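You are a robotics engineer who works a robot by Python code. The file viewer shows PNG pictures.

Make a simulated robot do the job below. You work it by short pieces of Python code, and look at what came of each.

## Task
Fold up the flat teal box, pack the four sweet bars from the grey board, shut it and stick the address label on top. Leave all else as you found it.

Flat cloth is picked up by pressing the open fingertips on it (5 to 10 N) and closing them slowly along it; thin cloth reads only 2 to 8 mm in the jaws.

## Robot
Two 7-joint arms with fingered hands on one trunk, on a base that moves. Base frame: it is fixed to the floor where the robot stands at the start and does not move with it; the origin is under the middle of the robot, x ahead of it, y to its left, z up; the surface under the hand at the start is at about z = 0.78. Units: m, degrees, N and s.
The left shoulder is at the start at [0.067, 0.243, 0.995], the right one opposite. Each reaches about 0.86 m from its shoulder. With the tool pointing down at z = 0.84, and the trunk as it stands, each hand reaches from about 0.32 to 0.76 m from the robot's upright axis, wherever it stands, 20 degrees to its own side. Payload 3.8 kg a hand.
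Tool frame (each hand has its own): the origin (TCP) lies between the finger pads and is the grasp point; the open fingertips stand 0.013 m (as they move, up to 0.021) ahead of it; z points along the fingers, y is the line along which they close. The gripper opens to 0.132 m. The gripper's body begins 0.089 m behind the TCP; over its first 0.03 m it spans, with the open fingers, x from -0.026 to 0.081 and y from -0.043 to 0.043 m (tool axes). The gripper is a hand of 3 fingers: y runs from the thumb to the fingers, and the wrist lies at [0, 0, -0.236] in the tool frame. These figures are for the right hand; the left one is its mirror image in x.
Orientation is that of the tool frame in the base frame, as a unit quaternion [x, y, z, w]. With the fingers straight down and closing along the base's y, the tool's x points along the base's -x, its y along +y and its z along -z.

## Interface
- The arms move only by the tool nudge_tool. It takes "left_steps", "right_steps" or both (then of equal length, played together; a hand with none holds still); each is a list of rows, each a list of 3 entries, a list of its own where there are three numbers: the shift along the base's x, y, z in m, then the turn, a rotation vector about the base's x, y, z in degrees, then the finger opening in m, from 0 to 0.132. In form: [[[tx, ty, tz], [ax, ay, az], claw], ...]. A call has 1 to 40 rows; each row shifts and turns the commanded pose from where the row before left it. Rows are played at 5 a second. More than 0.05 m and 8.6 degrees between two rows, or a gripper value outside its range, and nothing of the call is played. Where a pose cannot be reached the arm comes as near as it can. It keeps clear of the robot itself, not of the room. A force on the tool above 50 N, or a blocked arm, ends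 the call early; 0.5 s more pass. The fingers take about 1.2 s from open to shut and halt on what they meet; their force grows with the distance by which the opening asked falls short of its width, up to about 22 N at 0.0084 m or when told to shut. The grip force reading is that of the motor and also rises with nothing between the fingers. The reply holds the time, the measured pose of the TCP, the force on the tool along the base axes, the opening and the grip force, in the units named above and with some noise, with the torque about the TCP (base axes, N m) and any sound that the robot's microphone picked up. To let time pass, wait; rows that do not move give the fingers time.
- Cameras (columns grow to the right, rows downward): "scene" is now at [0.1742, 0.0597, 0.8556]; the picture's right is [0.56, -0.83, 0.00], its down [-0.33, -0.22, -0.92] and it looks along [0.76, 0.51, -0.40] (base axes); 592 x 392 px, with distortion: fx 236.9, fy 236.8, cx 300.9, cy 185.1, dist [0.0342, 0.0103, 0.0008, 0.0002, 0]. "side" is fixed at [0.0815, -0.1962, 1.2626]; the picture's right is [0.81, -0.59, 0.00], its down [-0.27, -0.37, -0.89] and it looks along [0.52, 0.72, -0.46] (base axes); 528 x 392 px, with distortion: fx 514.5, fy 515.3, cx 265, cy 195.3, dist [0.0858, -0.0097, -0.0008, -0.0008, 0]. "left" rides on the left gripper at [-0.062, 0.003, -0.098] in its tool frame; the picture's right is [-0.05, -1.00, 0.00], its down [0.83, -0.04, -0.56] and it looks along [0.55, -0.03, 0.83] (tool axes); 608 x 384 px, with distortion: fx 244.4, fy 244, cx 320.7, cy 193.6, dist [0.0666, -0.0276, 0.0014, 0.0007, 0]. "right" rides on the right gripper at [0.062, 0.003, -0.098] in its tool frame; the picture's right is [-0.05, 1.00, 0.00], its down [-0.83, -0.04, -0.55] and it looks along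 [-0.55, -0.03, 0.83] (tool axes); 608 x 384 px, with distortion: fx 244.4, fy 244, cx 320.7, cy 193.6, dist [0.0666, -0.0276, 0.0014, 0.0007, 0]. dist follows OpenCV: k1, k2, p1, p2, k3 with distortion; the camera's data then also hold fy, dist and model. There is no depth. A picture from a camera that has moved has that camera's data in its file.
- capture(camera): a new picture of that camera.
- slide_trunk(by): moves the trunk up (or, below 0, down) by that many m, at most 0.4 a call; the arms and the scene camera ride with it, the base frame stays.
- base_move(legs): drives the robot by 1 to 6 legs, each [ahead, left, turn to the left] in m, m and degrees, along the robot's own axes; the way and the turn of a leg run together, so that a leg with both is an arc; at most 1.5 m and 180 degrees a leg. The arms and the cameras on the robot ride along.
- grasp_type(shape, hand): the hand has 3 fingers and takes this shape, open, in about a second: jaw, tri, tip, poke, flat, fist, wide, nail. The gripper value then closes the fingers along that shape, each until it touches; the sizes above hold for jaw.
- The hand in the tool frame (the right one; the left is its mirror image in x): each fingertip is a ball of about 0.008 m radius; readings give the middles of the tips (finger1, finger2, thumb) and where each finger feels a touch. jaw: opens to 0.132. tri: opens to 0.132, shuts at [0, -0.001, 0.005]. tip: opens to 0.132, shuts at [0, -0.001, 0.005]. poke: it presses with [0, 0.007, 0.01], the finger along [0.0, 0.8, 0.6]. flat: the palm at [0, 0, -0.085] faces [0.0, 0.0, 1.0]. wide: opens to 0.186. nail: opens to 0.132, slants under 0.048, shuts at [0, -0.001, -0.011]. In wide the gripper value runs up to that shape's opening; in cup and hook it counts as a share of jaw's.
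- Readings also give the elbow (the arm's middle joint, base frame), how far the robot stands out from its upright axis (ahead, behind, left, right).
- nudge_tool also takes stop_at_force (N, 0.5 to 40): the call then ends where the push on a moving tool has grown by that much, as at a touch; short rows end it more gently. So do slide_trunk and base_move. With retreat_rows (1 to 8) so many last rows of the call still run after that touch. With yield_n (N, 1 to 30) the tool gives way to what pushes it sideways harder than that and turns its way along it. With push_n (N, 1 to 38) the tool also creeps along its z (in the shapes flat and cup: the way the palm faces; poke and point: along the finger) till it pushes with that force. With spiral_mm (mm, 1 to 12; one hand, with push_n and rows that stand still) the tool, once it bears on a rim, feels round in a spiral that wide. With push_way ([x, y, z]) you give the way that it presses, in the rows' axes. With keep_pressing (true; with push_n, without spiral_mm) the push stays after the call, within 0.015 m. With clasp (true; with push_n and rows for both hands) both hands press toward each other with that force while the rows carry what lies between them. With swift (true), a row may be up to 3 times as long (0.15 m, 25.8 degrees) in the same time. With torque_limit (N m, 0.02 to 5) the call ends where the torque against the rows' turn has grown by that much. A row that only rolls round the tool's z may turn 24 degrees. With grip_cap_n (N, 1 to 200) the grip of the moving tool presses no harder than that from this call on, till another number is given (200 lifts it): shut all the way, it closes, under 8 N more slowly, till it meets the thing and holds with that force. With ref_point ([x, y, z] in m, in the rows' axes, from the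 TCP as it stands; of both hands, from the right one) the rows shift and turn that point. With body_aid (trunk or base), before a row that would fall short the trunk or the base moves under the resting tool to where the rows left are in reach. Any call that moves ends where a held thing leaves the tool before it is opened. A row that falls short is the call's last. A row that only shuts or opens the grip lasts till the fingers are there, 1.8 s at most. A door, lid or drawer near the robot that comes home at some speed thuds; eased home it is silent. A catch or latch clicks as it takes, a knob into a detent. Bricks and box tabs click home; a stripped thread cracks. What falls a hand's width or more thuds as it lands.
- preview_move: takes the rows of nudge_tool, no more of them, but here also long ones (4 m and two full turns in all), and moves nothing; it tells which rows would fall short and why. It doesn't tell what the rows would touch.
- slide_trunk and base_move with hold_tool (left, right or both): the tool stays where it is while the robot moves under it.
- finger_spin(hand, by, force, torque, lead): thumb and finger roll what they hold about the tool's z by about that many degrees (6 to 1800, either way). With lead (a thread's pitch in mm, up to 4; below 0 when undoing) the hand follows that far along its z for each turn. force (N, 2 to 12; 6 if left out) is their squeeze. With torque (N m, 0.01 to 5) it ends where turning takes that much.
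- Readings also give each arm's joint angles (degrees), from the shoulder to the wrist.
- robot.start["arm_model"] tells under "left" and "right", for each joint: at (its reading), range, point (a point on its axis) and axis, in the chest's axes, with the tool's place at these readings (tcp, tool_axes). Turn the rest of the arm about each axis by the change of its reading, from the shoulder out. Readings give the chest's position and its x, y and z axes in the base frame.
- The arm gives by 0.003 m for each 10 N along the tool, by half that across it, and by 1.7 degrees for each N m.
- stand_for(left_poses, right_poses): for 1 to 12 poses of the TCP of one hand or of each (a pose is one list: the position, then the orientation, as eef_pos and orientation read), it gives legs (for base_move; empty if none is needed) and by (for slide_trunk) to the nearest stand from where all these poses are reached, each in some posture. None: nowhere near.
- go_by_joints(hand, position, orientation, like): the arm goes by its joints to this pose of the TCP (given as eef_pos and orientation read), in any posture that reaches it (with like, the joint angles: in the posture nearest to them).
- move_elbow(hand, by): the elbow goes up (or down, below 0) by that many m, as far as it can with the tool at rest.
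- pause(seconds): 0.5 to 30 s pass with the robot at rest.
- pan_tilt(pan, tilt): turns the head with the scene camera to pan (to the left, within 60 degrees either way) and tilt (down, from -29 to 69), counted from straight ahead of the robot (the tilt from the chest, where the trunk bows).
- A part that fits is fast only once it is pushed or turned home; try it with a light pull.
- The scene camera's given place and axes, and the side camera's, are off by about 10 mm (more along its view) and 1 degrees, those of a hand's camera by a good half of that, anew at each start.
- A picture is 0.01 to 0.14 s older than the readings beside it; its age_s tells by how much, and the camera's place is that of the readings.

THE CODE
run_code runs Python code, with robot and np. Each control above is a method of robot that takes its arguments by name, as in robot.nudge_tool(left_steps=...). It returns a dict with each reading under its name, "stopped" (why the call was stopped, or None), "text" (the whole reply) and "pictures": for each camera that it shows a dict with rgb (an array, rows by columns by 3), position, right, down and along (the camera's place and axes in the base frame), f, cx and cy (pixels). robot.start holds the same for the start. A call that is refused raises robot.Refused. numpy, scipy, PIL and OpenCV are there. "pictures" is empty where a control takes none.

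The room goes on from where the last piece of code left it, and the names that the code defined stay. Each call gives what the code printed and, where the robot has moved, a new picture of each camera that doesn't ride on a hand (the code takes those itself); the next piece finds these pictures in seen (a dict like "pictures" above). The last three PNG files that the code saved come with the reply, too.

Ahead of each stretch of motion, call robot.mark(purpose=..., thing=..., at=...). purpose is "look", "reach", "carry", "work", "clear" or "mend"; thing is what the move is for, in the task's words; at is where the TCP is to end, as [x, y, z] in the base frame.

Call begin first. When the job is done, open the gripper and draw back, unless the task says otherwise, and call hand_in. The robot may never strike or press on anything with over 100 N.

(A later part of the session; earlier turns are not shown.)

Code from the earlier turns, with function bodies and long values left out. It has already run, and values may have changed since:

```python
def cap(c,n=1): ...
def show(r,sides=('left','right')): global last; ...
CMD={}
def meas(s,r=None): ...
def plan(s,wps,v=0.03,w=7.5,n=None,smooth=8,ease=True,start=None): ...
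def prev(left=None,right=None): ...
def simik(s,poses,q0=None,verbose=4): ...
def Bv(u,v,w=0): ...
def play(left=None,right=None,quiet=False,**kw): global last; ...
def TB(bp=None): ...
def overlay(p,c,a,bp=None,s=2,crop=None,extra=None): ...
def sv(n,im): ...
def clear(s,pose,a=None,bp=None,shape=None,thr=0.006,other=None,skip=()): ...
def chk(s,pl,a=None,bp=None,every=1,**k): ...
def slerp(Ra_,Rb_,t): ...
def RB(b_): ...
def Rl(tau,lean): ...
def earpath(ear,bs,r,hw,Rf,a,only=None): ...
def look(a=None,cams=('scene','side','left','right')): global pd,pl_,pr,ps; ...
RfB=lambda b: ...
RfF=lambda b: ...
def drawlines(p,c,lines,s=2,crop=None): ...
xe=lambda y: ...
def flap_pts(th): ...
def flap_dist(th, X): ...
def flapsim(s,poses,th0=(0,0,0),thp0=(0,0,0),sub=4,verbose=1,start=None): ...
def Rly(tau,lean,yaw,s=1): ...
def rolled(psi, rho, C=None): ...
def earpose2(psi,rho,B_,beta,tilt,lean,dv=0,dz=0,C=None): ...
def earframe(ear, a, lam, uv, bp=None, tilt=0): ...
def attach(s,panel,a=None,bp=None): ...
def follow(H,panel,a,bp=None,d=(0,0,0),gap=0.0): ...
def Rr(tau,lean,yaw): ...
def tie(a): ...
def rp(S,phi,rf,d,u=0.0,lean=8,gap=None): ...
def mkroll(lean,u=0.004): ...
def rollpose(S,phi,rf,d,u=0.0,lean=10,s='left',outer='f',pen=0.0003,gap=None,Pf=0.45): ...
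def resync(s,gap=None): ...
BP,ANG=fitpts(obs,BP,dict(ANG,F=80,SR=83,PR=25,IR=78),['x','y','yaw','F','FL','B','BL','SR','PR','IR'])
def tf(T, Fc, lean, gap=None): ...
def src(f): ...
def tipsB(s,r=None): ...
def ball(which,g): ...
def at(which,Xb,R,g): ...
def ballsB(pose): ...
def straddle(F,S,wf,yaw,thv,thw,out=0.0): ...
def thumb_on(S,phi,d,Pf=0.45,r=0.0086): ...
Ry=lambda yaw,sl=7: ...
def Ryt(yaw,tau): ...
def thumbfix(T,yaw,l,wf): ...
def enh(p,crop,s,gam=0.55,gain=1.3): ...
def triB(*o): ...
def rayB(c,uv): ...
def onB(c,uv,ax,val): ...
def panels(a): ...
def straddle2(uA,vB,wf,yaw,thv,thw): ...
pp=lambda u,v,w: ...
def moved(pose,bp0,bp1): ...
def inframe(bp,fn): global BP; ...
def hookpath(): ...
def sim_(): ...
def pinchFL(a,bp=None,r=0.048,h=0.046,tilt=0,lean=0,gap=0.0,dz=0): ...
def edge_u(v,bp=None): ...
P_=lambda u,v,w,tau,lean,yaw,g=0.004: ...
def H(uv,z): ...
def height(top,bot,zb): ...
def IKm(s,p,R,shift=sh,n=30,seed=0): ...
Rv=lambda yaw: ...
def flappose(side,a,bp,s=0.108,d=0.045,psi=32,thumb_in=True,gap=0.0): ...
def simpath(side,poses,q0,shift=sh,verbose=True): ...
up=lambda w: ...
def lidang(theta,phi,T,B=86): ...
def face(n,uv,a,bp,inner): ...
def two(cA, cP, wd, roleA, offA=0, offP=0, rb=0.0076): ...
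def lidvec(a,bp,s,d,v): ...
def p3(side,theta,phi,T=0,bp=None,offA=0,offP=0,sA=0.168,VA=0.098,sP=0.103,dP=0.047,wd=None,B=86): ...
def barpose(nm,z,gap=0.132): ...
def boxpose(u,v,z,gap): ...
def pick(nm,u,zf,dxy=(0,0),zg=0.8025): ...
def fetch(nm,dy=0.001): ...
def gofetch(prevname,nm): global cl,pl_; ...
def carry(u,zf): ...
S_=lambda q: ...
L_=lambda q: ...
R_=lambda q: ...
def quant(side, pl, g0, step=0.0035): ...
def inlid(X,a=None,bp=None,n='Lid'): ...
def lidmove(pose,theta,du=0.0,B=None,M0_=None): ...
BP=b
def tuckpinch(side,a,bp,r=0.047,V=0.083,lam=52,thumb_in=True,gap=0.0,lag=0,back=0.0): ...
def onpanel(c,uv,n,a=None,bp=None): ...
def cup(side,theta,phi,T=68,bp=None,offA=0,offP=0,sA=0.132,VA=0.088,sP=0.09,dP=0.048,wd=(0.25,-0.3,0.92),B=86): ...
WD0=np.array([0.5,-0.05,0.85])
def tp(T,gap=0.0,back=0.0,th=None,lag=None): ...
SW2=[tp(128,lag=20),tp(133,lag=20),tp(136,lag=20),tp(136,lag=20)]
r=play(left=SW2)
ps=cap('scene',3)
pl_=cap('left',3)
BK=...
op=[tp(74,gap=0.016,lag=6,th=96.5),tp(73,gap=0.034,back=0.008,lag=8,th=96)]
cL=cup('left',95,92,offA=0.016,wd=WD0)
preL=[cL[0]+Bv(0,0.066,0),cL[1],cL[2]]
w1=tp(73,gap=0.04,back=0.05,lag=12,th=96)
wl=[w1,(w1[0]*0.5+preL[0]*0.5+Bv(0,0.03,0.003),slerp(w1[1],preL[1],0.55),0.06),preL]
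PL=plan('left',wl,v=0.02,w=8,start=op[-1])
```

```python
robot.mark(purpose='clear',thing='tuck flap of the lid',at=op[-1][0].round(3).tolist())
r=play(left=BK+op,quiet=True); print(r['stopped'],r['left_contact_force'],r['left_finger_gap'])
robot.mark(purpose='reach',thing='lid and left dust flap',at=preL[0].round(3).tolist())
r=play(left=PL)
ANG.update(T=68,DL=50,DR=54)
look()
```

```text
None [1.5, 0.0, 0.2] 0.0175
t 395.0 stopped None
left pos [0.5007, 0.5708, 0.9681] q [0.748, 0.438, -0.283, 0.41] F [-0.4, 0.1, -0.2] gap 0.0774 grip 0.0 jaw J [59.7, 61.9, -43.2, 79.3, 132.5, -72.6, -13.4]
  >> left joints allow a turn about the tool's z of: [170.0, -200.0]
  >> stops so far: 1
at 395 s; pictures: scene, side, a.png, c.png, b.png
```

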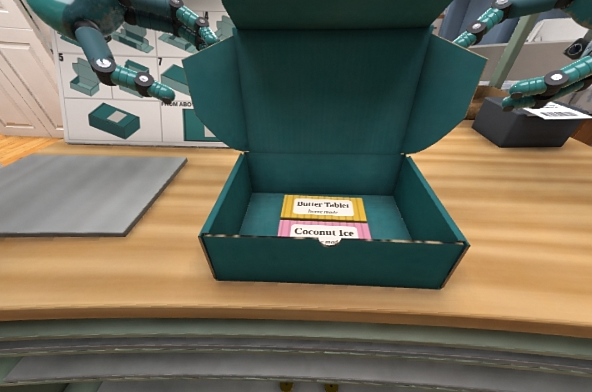

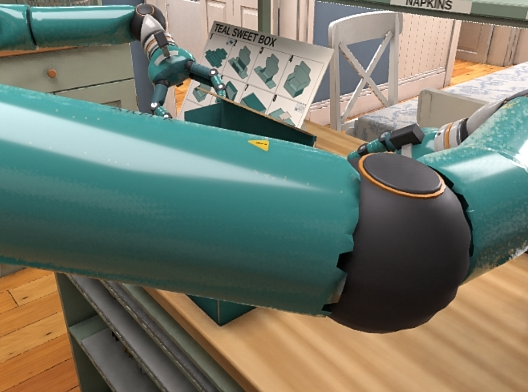

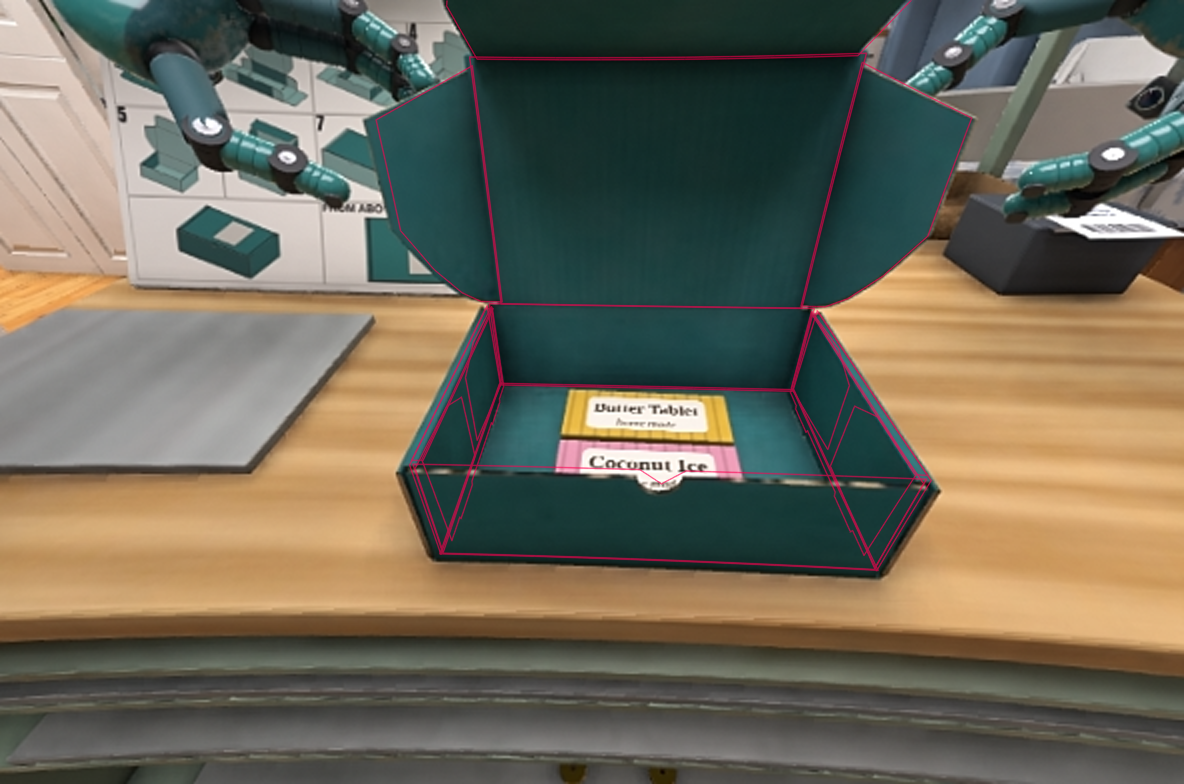

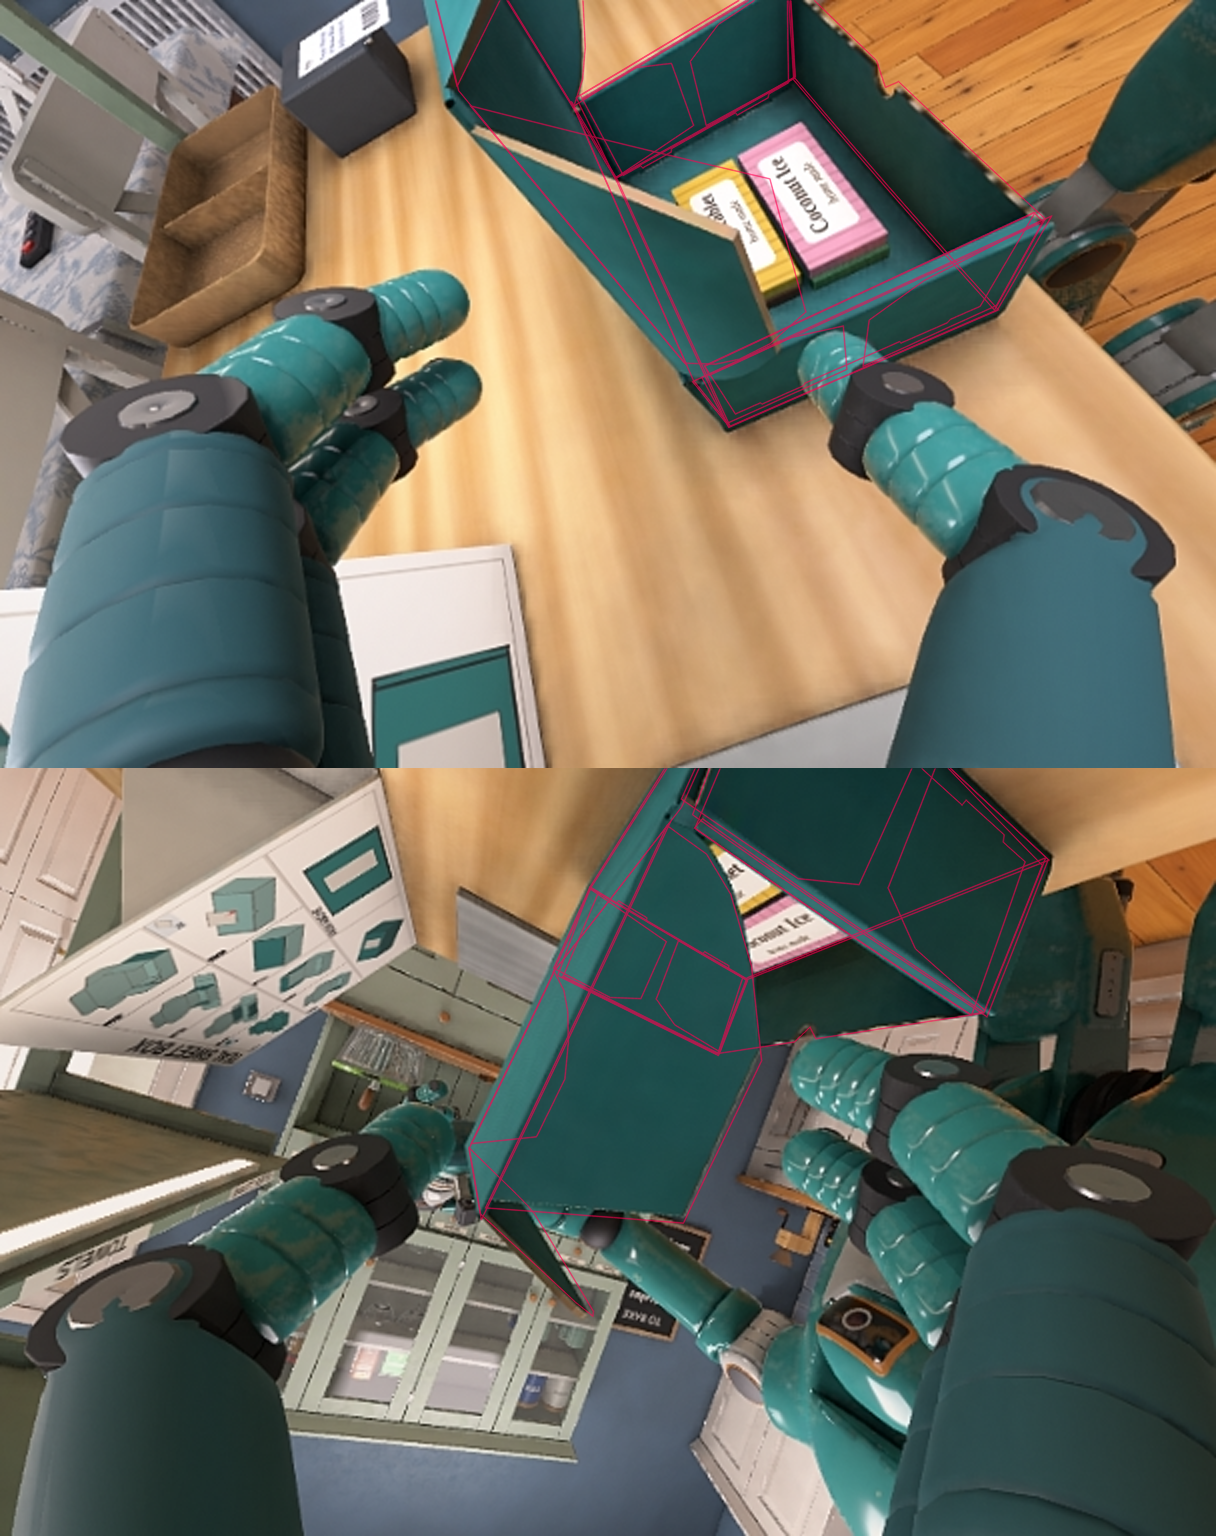

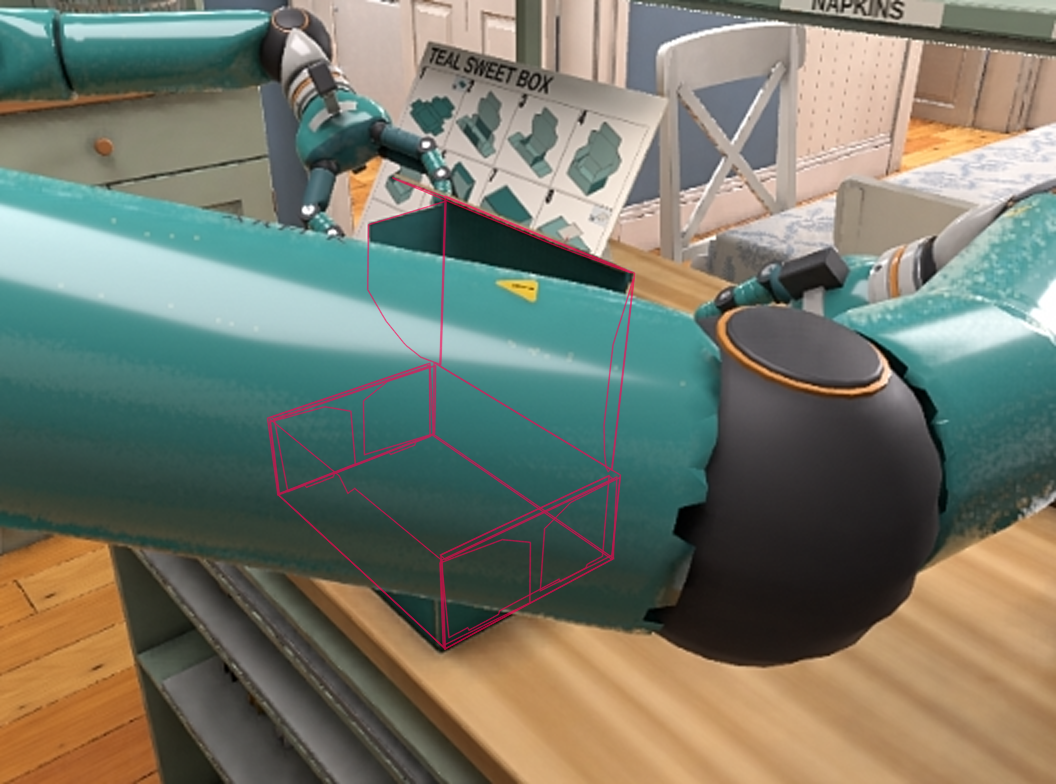

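```python
ANG.update(DL=41,DR=53)
WDU=np.array([0.72,0.25,0.62])
def cupS(side,theta,phi,wd=WDU,offA=0,offP=0,sA=None,sP=None,dP=None,bp=None,VA=None):
    L=side=='left'
    return cup(side,theta,phi,bp=bp,offA=offA,offP=offP,sA=sA or (0.134 if L else 0.140),VA=VA or (0.094 if L else 0.098),sP=sP or (0.080 if L else 0.078),dP=dP or (0.052 if L else 0.045),wd=wd)
CUP={}
for side,rest in (('left',41),('right',53)):
    w0=cupS(side,93,rest,offA=0.012,offP=0.016,wd=0.5*(WDU+WD0))
    w1=cupS(side,86,rest,offA=0.002,offP=0.008)
    ap=plan(side,[w0,w1],v=0.014,w=6,ease=False,smooth=4)
    fl=[(82,rest,0.003),(80,rest+4,0)]+[(79,rest+4+(94-rest-4)*t,0) for t in (0.17,0.34,0.5,0.66,0.8,0.92,1.0)]
    fo=[cupS(side,t,ph,offP=o) for t,ph,o in fl]
    CUP[side]=(ap,fo,fl)
    print(side,len(ap)); chk(side,ap,lidang(95,rest,68),thr=0.003)
    for po,(t,ph,o) in zip(fo,fl):
        a=lidang(t,ph,68); n=face('DL' if side=='left' else 'DR',(0.23,0.15),a,BP,True)[1]@po[1]; nA=face('Lid',(0.23,0),a,BP,True)[1]@po[1]
        print('  ',t,round(ph),round(po[2],3),'nP',n.round(2),'nA',nA.round(2),clear(side,po,a,BP,thr=0.001),[inlid(po[0]+po[1]@ball(k,po[2]),a).round(3).tolist() for k in ('f1','f2','th')])
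    simik(side,ap+fo,verbose=5)
```

```text
left 10
  l 6 ['Lid:f1mid0 2', 'T:f1mid0 2']
  l 7 ['Lid:f1mid0 -8', 'T:f1mid0 -8', 'DL:f1mid0 3']
  l 8 ['Lid:f1tip0 -7', 'T:f1mid0 -12', 'DL:thtip0 2']
  l 9 ['Lid:f2mid0 -7', 'T:f1mid -12', 'DL:f2mid0 -4']
   82 41 0.079 nP [-0.97  0.1   0.21] nA [-0.86 -0.46 -0.2 ] ['Lid:f1mid0 -6', 'T:f1mid0 -6'] [[0.132, -0.03, 0.1], [0.135, -0.01, 0.088], [0.08, 0.024, 0.159]]
   80 45 0.078 nP [-0.96  0.09  0.26] nA [-0.83 -0.52 -0.19] ['Lid:f1mid0 -6', 'T:f1mid0 -6', 'DL:thtip0 -2'] [[0.132, -0.029, 0.1], [0.136, -0.01, 0.088], [0.08, 0.03, 0.155]]
   79 53 0.078 nP [-0.93  0.13  0.34] nA [-0.79 -0.57 -0.2 ] ['Lid:f1mid0 -6', 'T:f1mid0 -6', 'DL:thtip0 -2'] [[0.131, -0.028, 0.1], [0.136, -0.01, 0.087], [0.08, 0.036, 0.15]]
   79 62 0.078 nP [-0.89  0.17  0.42] nA [-0.75 -0.63 -0.21] ['Lid:f1mid0 -5', 'T:f1mid0 -5', 'DL:thtip0 -2'] [[0.131, -0.027, 0.101], [0.137, -0.01, 0.087], [0.08, 0.041, 0.144]]
   79 70 0.077 nP [-0.84  0.21  0.49] nA [-0.71 -0.67 -0.22] ['Lid:f1mid0 -6', 'T:f1mid0 -6', 'DL:thtip0 -2'] [[0.13, -0.026, 0.101], [0.137, -0.01, 0.086], [0.08, 0.045, 0.138]]
   79 77 0.076 nP [-0.79  0.24  0.56] nA [-0.67 -0.7  -0.25] ['Lid:f1mid0 -6', 'T:f1mid0 -6', 'DL:thtip0 -2'] [[0.13, -0.025, 0.102], [0.138, -0.01, 0.086], [0.08, 0.048, 0.132]]
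   79 84 0.075 nP [-0.74  0.27  0.61] nA [-0.63 -0.73 -0.27] ['Lid:f1mid0 -6', 'T:f1mid0 -6', 'DL:thtip0 -2'] [[0.13, -0.024, 0.102], [0.138, -0.01, 0.086], [0.08, 0.05, 0.126]]
   79 90 0.074 nP [-0.7   0.29  0.65] nA [-0.59 -0.75 -0.3 ] ['Lid:f1mid0 -7', 'T:f1mid0 -7', 'DL:thtip0 -2'] [[0.129, -0.024, 0.102], [0.138, -0.01, 0.086], [0.08, 0.051, 0.121]]
   79 94 0.073 nP [-0.67  0.31  0.68] nA [-0.57 -0.76 -0.32] ['Lid:f1mid0 -7', 'T:f1mid0 -7', 'DL:thtip0 -2'] [[0.129, -0.023, 0.102], [0.139, -0.01, 0.086], [0.08, 0.052, 0.117]]
l 0 [0.503 0.566 0.968] [ 62.  61. -44.  80. 129. -73. -15.] 0.0 0.0 elb [0.24 0.87 1.1 ] wr [0.52 0.76 1.1 ]
l 5 [0.513 0.537 0.966] [ 71.  58. -48.  85. 111. -75. -21.] 0.0 0.0 elb [0.27 0.85 1.12] wr [0.52 0.69 1.15]
l 10 [0.482 0.527 0.964] [ 65.  69. -50. 117.  83. -55.   2.] 0.0 0.0 elb [0.23 0.89 1.13] wr [0.4  0.65 1.15]
l 15 [0.464 0.513 0.96 ] [ 57.  71. -47. 124.  73. -45.  26.] 0.0 0.0 elb [0.2  0.91 1.11] wr [0.37 0.66 1.12]
l 18 [0.462 0.505 0.96 ] [ 52.  70. -45. 127.  63. -42.  39.] 0.0 0.0 elb [0.19 0.91 1.1 ] wr [0.35 0.65 1.1 ]
right 10
  r 6 ['Lid:thmid0 2', 'T:thmid0 2']
  r 7 ['Lid:thtip -8', 'T:thtip -8', 'DR:thtip -3']
  r 8 ['Lid:thtip0 -7', 'T:thmid0 -10', 'DR:thtip -1']
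  r 9 ['Lid:thtip0 1', 'T:thmid0 -10', 'DR:f2tip0 -0']
   82 53 0.074 nP [-0.88 -0.31  0.35] nA [-0.9   0.34 -0.26] ['Lid:thmid0 -6', 'T:thmid0 -6', 'DR:thtip -2'] [[0.077, 0.011, -0.162], [0.078, 0.032, -0.152], [0.14, -0.01, -0.098]]
   80 57 0.073 nP [-0.87 -0.29  0.4 ] nA [-0.88  0.4  -0.26] ['Lid:thmid0 -6', 'T:thmid0 -6', 'DR:thtip -2'] [[0.077, 0.016, -0.158], [0.079, 0.037, -0.147], [0.14, -0.01, -0.098]]
   79 63 0.073 nP [-0.84 -0.3   0.46] nA [-0.85  0.45 -0.27] ['Lid:thmid0 -6', 'T:thmid0 -6', 'DR:thtip -2'] [[0.076, 0.021, -0.154], [0.08, 0.041, -0.143], [0.14, -0.01, -0.098]]
   79 70 0.073 nP [-0.79 -0.31  0.52] nA [-0.82  0.5  -0.28] ['Lid:thmid0 -6', 'T:thmid0 -6', 'DR:thtip -3'] [[0.076, 0.025, -0.151], [0.08, 0.044, -0.138], [0.14, -0.01, -0.098]]
   79 76 0.072 nP [-0.75 -0.32  0.57] nA [-0.79  0.54 -0.3 ] ['Lid:thmid0 -6', 'T:thmid0 -6', 'DR:thmid0 -3'] [[0.075, 0.029, -0.147], [0.08, 0.047, -0.133], [0.14, -0.01, -0.098]]
   79 81 0.072 nP [-0.71 -0.33  0.62] nA [-0.76  0.57 -0.31] ['Lid:thmid0 -7', 'T:thmid0 -6', 'DR:thmid0 -3'] [[0.075, 0.032, -0.142], [0.081, 0.05, -0.128], [0.14, -0.01, -0.098]]
   79 87 0.071 nP [-0.67 -0.34  0.66] nA [-0.73  0.6  -0.33] ['Lid:thmid0 -7', 'T:thmid0 -6', 'DR:thmid0 -4'] [[0.074, 0.034, -0.138], [0.081, 0.051, -0.124], [0.14, -0.01, -0.098]]
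   79 91 0.071 nP [-0.63 -0.35  0.7 ] nA [-0.7   0.62 -0.35] ['Lid:thmid0 -8', 'T:thmid0 -7', 'DR:thmid0 -4'] [[0.074, 0.036, -0.134], [0.082, 0.052, -0.12], [0.14, -0.01, -0.098]]
   79 94 0.07 nP [-0.6  -0.35  0.72] nA [-0.68  0.63 -0.37] ['Lid:thmid0 -8', 'T:thmid0 -7', 'DR:thmid0 -5'] [[0.074, 0.037, -0.132], [0.082, 0.053, -0.117], [0.14, -0.01, -0.098]]
r 0 [0.517 0.226 0.969] [ 70.  59. -54.  68. -45.  81. -28.] 0.0 0.0 elb [ 0.27 -0.05  1.12] wr [0.56 0.04 1.1 ]
r 5 [0.522 0.259 0.968] [ 74.  60. -56.  81. -59.  71. -38.] 0.0 0.0 elb [ 0.27 -0.05  1.14] wr [0.54 0.1  1.14]
r 10 [0.491 0.268 0.965] [ 66.  75. -57. 113. -83.  40. -23.] 0.0 0.0 elb [ 0.21 -0.1   1.15] wr [0.42 0.11 1.13]
r 15 [0.475 0.277 0.962] [ 61.  77. -57. 119. -91.  29.  -1.] 0.0 0.0 elb [ 0.19 -0.12  1.15] wr [0.38 0.11 1.1 ]
r 18 [0.473 0.283 0.961] [ 58.  77. -57. 121. -99.  24.  11.] 0.0 0.0 elb [ 0.19 -0.12  1.14] wr [0.37 0.11 1.09]
at 395 s; pictures: none, as the robot has not moved
```

```python
def cupS(side,theta,phi,offA=0,offP=0,sA=None,sP=None,dP=None,bp=None,VA=0.087,dw=0.0):
    L=side=='left'; bp=BP if bp is None else bp; sg=1 if L else -1
    kw=dict(bp=bp,offA=offA,offP=offP,sA=sA or (0.122 if L else 0.128),VA=VA,sP=sP or (0.080 if L else 0.077),dP=dP or (0.052 if L else 0.045))
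    po=cup(side,theta,phi,wd=WD0,**kw); Rm=(TB(bp)@panels(lidang(theta,phi,68))[0]['Lid'])[:3,:3]
    y=Rm.T@po[1][:,1]; w=np.array([abs(y[1]),0,abs(y[0])]); w/=np.linalg.norm(w); 
    x=np.cross([y[0],y[2],sg*y[1]],w); x*=np.sign(x[1])
    return cup(side,theta,phi,wd=w+dw*x,**kw)
for side,rest in (('left',41),('right',53)):
    w0=cupS(side,95,rest,offA=0.012,offP=0.014,VA=0.11,dw=-0.1)
    w1=cupS(side,93,rest,offA=0.004,offP=0.014,dw=-0.05)
    ap=plan(side,[w0,w1],v=0.012,w=6,ease=False,smooth=4)
    fl=[(89,rest,0.010),(84.5,rest,0.005),(81,rest+3,0.001)]+[(79,rest+3+(94-rest-3)*t,0) for t in (0.17,0.34,0.5,0.66,0.8,0.92,1.0)]
    fo=[cupS(side,t,ph,offP=o) for t,ph,o in fl]
    CUP[side]=(ap,fo,fl)
    print(side,len(ap)); chk(side,ap,lidang(95,rest,68),thr=0.003)
    for po,(t,ph,o) in zip(fo,fl):
        a=lidang(t,ph,68); n=face('DL' if side=='left' else 'DR',(0.23,0.15),a,BP,True)[1]@po[1]; nA=face('Lid',(0.23,0),a,BP,True)[1]@po[1]
        print('  ',t,round(ph),round(po[2],3),'nP',n.round(2),'nA',nA.round(2),clear(side,po,a,BP,thr=0.004),[inlid(po[0]+po[1]@ball(k,po[2]),a).round(3).tolist() for k in ('f1','f2','th')])
    simik(side,ap+fo,verbose=5)
```

```text
left 8
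  l 6 ['Lid:f1mid0 3']
  l 7 ['Lid:f1mid0 -3', 'T:f1mid -2']
   89 41 0.079 nP [-0.92  0.21  0.32] nA [-0.91 -0.41  0.  ] ['Lid:f1mid0 -3', 'T:f1mid -2'] [[0.12, -0.031, 0.091], [0.124, -0.01, 0.083], [0.08, 0.019, 0.164]]
   84.5 41 0.078 nP [-0.93  0.17  0.33] nA [-0.89 -0.45 -0.  ] ['Lid:f1mid0 -2', 'T:f1mid -2', 'DL:thtip0 3'] [[0.119, -0.03, 0.092], [0.124, -0.01, 0.082], [0.08, 0.023, 0.16]]
   81 44 0.077 nP [-0.92  0.14  0.36] nA [-0.86 -0.51 -0.  ] ['Lid:f1mid0 -2', 'T:f1mid -1', 'DL:thtip0 -1'] [[0.119, -0.03, 0.092], [0.125, -0.01, 0.082], [0.08, 0.028, 0.156]]
   79 52 0.077 nP [-0.88  0.19  0.44] nA [-0.81 -0.58 -0.  ] ['Lid:f1mid0 -2', 'T:f1mid -1', 'DL:thtip0 -2'] [[0.118, -0.029, 0.092], [0.126, -0.01, 0.081], [0.08, 0.035, 0.151]]
   79 61 0.076 nP [-0.82  0.24  0.51] nA [-0.77 -0.64 -0.  ] ['Lid:f1mid0 -1', 'T:f1mid -0', 'DL:thtip0 -2'] [[0.118, -0.028, 0.093], [0.126, -0.01, 0.081], [0.08, 0.04, 0.145]]
   79 69 0.075 nP [-0.76  0.28  0.59] nA [-0.73 -0.68 -0.  ] ['Lid:f1mid0 -1', 'T:f1mid 0', 'DL:thtip0 -2'] [[0.117, -0.027, 0.093], [0.127, -0.01, 0.081], [0.08, 0.044, 0.139]]
   79 77 0.073 nP [-0.67  0.33  0.66] nA [-0.69 -0.73  0.  ] ['Lid:f1tip0 -1', 'T:f1mid 1', 'DL:thtip0 -2'] [[0.116, -0.026, 0.093], [0.128, -0.01, 0.081], [0.08, 0.048, 0.132]]
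   79 84 0.072 nP [-0.58  0.36  0.73] nA [-0.65 -0.76  0.  ] ['Lid:f1tip0 -1', 'T:f1mid 1', 'DL:thtip0 -2'] [[0.115, -0.025, 0.093], [0.128, -0.01, 0.081], [0.08, 0.05, 0.126]]
   79 90 0.07 nP [-0.49  0.39  0.78] nA [-0.62 -0.78  0.  ] ['Lid:f1tip0 -1', 'T:f1mid 2', 'DL:thtip0 -2'] [[0.115, -0.024, 0.093], [0.129, -0.01, 0.081], [0.08, 0.051, 0.121]]
   79 94 0.069 nP [-0.42  0.41  0.81] nA [-0.6 -0.8 -0. ] ['Lid:f1tip0 -1', 'T:f1mid 2', 'DL:thtip0 -2'] [[0.114, -0.024, 0.092], [0.13, -0.01, 0.081], [0.08, 0.052, 0.117]]
l 0 [0.504 0.566 0.967] [ 62.  61. -44.  79. 129. -74. -15.] 0.0 0.0 elb [0.24 0.87 1.09] wr [0.52 0.76 1.1 ]
l 5 [0.515 0.537 0.959] [ 73.  55. -50.  80. 112. -79. -21.] 0.0 0.0 elb [0.28 0.83 1.12] wr [0.54 0.68 1.15]
l 10 [0.48  0.522 0.958] [ 70.  65. -52. 107.  94. -64.  -5.] 0.0 0.0 elb [0.25 0.87 1.13] wr [0.44 0.64 1.16]
l 15 [0.465 0.507 0.954] [ 58.  67. -46. 109. 103. -51.   1.] 0.0 0.0 elb [0.22 0.89 1.1 ] wr [0.43 0.68 1.11]
l 17 [0.465 0.502 0.954] [ 53.  65. -42. 107. 110. -48.  -6.] 0.0 0.0 elb [0.21 0.89 1.08] wr [0.43 0.69 1.09]
right 8
  r 6 ['Lid:thtip0 3']
  r 7 ['Lid:thmid0 -3', 'T:thmid -2']
   89 53 0.078 nP [-0.77 -0.45  0.45] nA [-0.96  0.3   0.  ] ['Lid:thmid0 -3', 'T:thmid -2'] [[0.075, 0.007, -0.164], [0.079, 0.03, -0.158], [0.128, -0.01, -0.087]]
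   84.5 53 0.076 nP [-0.78 -0.41  0.47] nA [-0.94  0.33  0.  ] ['Lid:thmid0 -2', 'T:thmid -2', 'DR:f2tip0 4'] [[0.074, 0.01, -0.16], [0.079, 0.032, -0.154], [0.128, -0.01, -0.087]]
   81 56 0.074 nP [-0.77 -0.38  0.51] nA [-0.92  0.39  0.  ] ['Lid:thmid0 -2', 'T:thmid -1', 'DR:f2tip0 -0'] [[0.074, 0.015, -0.156], [0.08, 0.037, -0.149], [0.128, -0.01, -0.087]]
   79 62 0.073 nP [-0.72 -0.39  0.57] nA [-0.89  0.46  0.  ] ['Lid:thmid0 -2', 'T:thmid -1', 'DR:f2tip0 -1'] [[0.073, 0.021, -0.152], [0.08, 0.042, -0.144], [0.128, -0.01, -0.087]]
   79 69 0.072 nP [-0.66 -0.41  0.63] nA [-0.86  0.51  0.01] ['Lid:thmid0 -2', 'T:thmid -0', 'DR:f2tip0 -1'] [[0.073, 0.025, -0.148], [0.081, 0.045, -0.139], [0.128, -0.01, -0.087]]
   79 75 0.07 nP [-0.59 -0.43  0.68] nA [-0.83  0.55  0.01] ['Lid:thtip0 -1', 'T:thmid -0', 'DR:f2tip0 -1'] [[0.072, 0.029, -0.143], [0.082, 0.048, -0.134], [0.128, -0.01, -0.087]]
   79 81 0.069 nP [-0.51 -0.44  0.74] nA [-0.81  0.59  0.01] ['Lid:thtip0 -1', 'T:thmid 0', 'DR:f2tip0 -1'] [[0.072, 0.032, -0.138], [0.082, 0.051, -0.129], [0.128, -0.01, -0.087]]
   79 86 0.068 nP [-0.44 -0.45  0.78] nA [-0.78  0.63  0.01] ['Lid:thtip0 -1', 'T:thmid 1', 'DR:f2tip0 -1'] [[0.071, 0.034, -0.133], [0.083, 0.052, -0.124], [0.128, -0.01, -0.087]]
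   79 91 0.066 nP [-0.36 -0.46  0.81] nA [-0.76  0.65  0.01] ['Lid:thtip0 -1', 'T:thmid 1', 'DR:f2tip0 -1'] [[0.071, 0.035, -0.128], [0.083, 0.053, -0.12], [0.128, -0.01, -0.087]]
   79 94 0.065 nP [-0.31 -0.46  0.83] nA [-0.75  0.66  0.  ] ['Lid:thtip0 -1', 'T:thmid 2', 'DR:f2tip0 -1'] [[0.07, 0.036, -0.125], [0.083, 0.054, -0.117], [0.128, -0.01, -0.087]]
r 0 [0.518 0.227 0.967] [ 71.  58. -54.  66. -44.  82. -29.] 0.0 0.0 elb [ 0.27 -0.04  1.12] wr [0.56 0.04 1.1 ]
r 5 [0.524 0.263 0.961] [ 77.  55. -58.  71. -57.  80. -42.] 0.0 0.0 elb [ 0.29 -0.02  1.13] wr [0.56 0.11 1.13]
r 10 [0.489 0.275 0.959] [ 73.  67. -58. 101. -71.  58. -32.] 0.0 0.0 elb [ 0.25 -0.07  1.15] wr [0.47 0.13 1.14]
r 15 [0.476 0.286 0.955] [ 63.  68. -54. 101. -59.  51. -31.] 0.0 0.0 elb [ 0.23 -0.09  1.12] wr [0.46 0.1  1.1 ]
r 17 [0.475 0.289 0.955] [ 60.  67. -51.  98. -53.  51. -35.] 0.0 0.0 elb [ 0.22 -0.09  1.11] wr [0.46 0.09 1.08]
at 395 s; pictures: none, as the robot has not moved
```

```python
Q={s:quant(s,CUP[s][0]+CUP[s][1],CMD[s][2]) for s in CUP}
print([round(p[2],4) for p in Q['left']],[round(p[2],4) for p in Q['right']])
robot.mark(purpose='reach',thing='lid and dust flaps',at=Q['left'][7][0].round(3).tolist())
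r=play(left=Q['left'][:8],right=Q['right'][:8],quiet=True); print(r['stopped'])
robot.mark(purpose='work',thing='lid and dust flaps',at=Q['left'][-1][0].round(3).tolist())
r=play(left=Q['left'][8:15],right=Q['right'][8:15])
look(lidang(79,77,68))
```

```text
[np.float64(0.0783), np.float64(0.0743), np.float64(0.0743), np.float64(0.0703), np.float64(0.0703), np.float64(0.0703), np.float64(0.0767), np.float64(0.0816), np.float64(0.0816), np.float64(0.078), np.float64(0.078), np.float64(0.078), np.float64(0.078), np.float64(0.078), np.float64(0.0732), np.float64(0.0732), np.float64(0.0732), np.float64(0.0689)] [np.float64(0.0779), np.float64(0.0736), np.float64(0.0736), np.float64(0.0693), np.float64(0.0693), np.float64(0.0693), np.float64(0.0757), np.float64(0.0805), np.float64(0.0805), np.float64(0.0755), np.float64(0.0755), np.float64(0.0755), np.float64(0.0716), np.float64(0.0716), np.float64(0.0716), np.float64(0.0676), np.float64(0.0676), np.float64(0.0676)]
None
t 399.2 stopped None
left pos [0.4656, 0.5097, 0.9535] q [0.855, 0.359, -0.051, 0.37] F [1.6, 0.9, -0.5] gap 0.0657 grip 0.7 jaw J [62.3, 67.3, -49.7, 110.1, 99.5, -51.8, 2.8]
right pos [0.4786, 0.2844, 0.9571] q [0.882, -0.224, -0.054, -0.411] F [0.1, -1.0, 0.7] gap 0.0729 grip 0.0 jaw J [64.7, 68.1, -54.2, 101.2, -62.6, 51.6, -29.4]
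  >> left_touch: [[-0.0169, 0.0369, 0.004], -, [-0.006, -0.0418, 0.0107]]
  >> right_touch: [-, [-0.0158, 0.0472, 0.0149], -]
  >> left joints allow a turn about the tool's z of: [170.0, -170.0]
  >> right joints allow a turn about the tool's z of: [270.0, -150.0]
  >> stops so far: 1
at 399 s; pictures: scene, side, a.png, c.png, b.png
```

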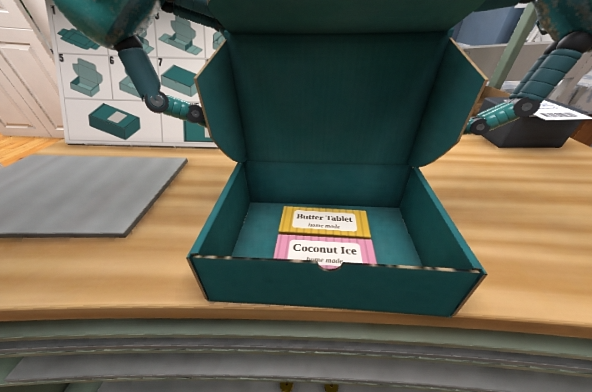

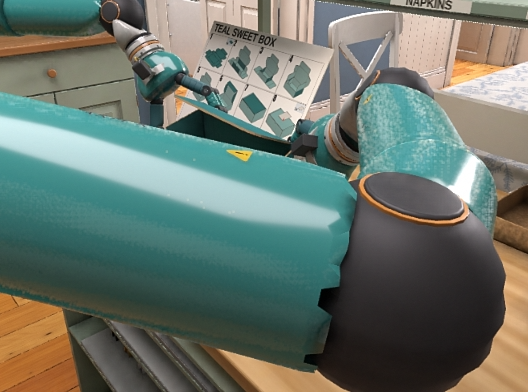

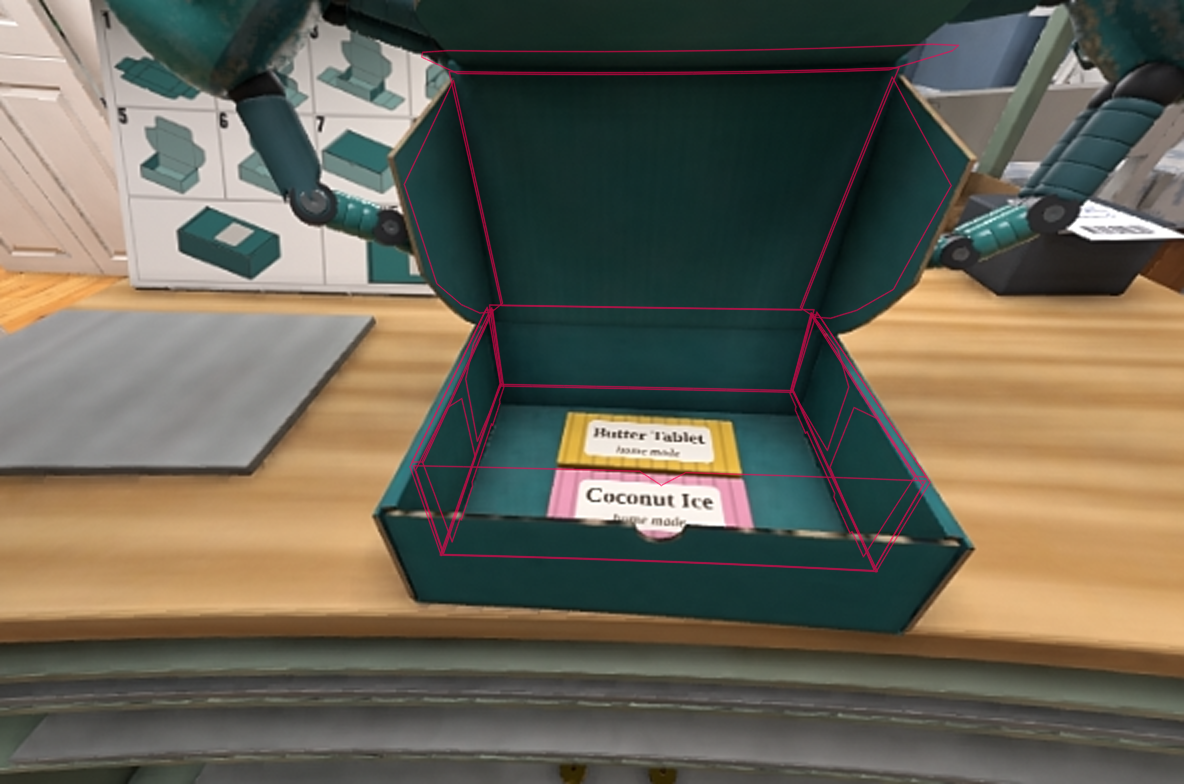

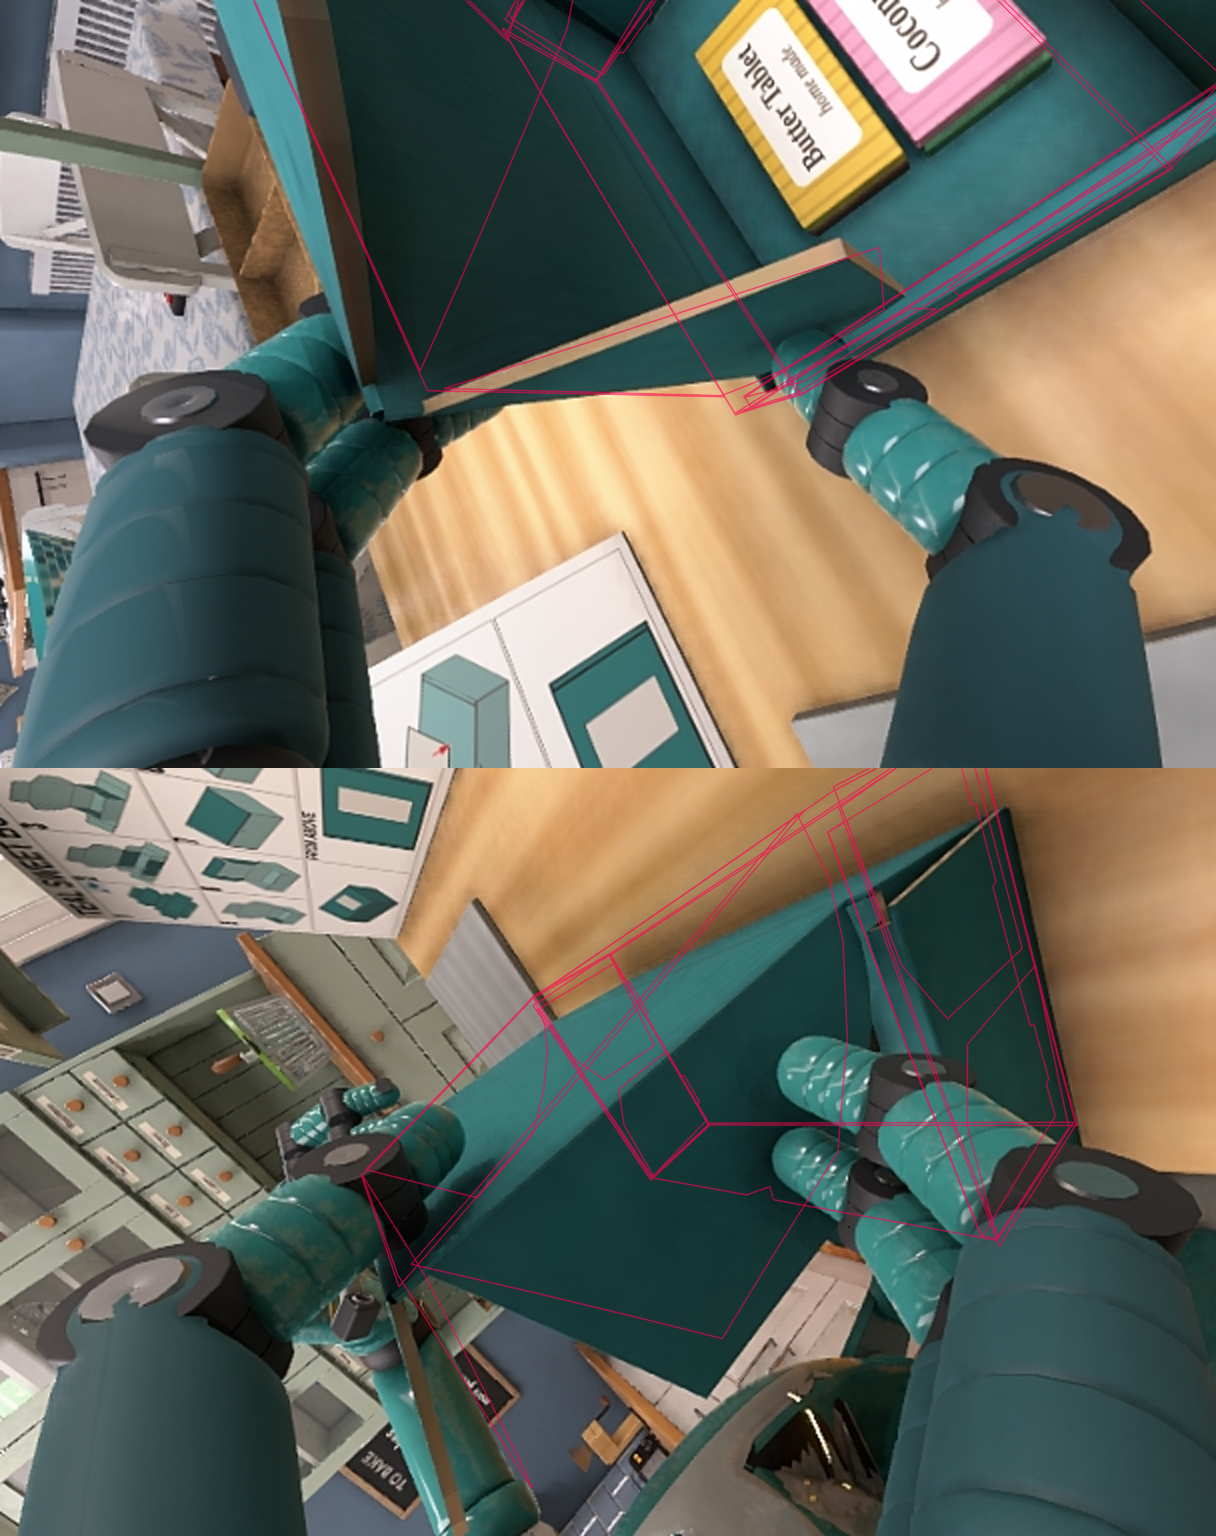

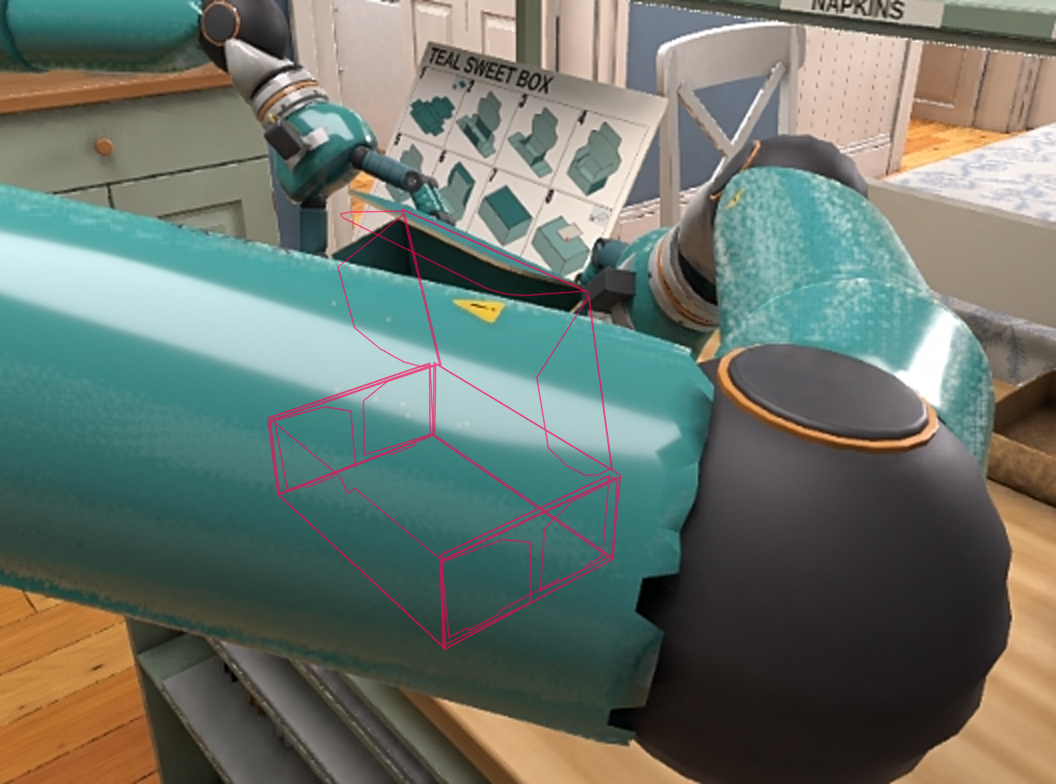

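```python
r=robot.pause(seconds=1.5); show(r)
pl_=cap('left',8); pr=cap('right',8); ps=cap('scene',8); pd=cap('side',6)
sv('a.png',enh(pl_,(150,0,608,260),3,0.5,1.4))
sv('b.png',enh(pr,(170,0,570,340),3,0.5,1.4))
sv('c.png',enh(ps,(180,0,500,330),4,0.6,1.35))
```

```text
t 400.7 stopped None
left pos [0.4656, 0.5097, 0.9535] q [0.855, 0.359, -0.051, 0.37] F [1.0, 1.1, -0.2] gap 0.0658 grip 0.2 jaw J [62.3, 67.3, -49.7, 110.1, 99.5, -51.9, 2.8]
right pos [0.4783, 0.2844, 0.9569] q [0.882, -0.223, -0.055, -0.411] F [0.3, -1.7, -0.2] gap 0.072 grip 0.1 jaw J [64.7, 68.1, -54.2, 101.3, -62.6, 51.6, -29.4]
  >> left_mean force: [1.04, 0.8, 0.04]
  >> left_touch: [[-0.0173, 0.0374, 0.0039], -, [-0.0054, -0.0419, 0.0113]]
  >> right_mean force: [-0.21, -1.37, -0.22]
  >> right_touch: [-, [-0.0161, 0.0448, 0.0153], -]
  >> stops so far: 1
at 401 s; pictures: scene, side, a.png, b.png, c.png
```

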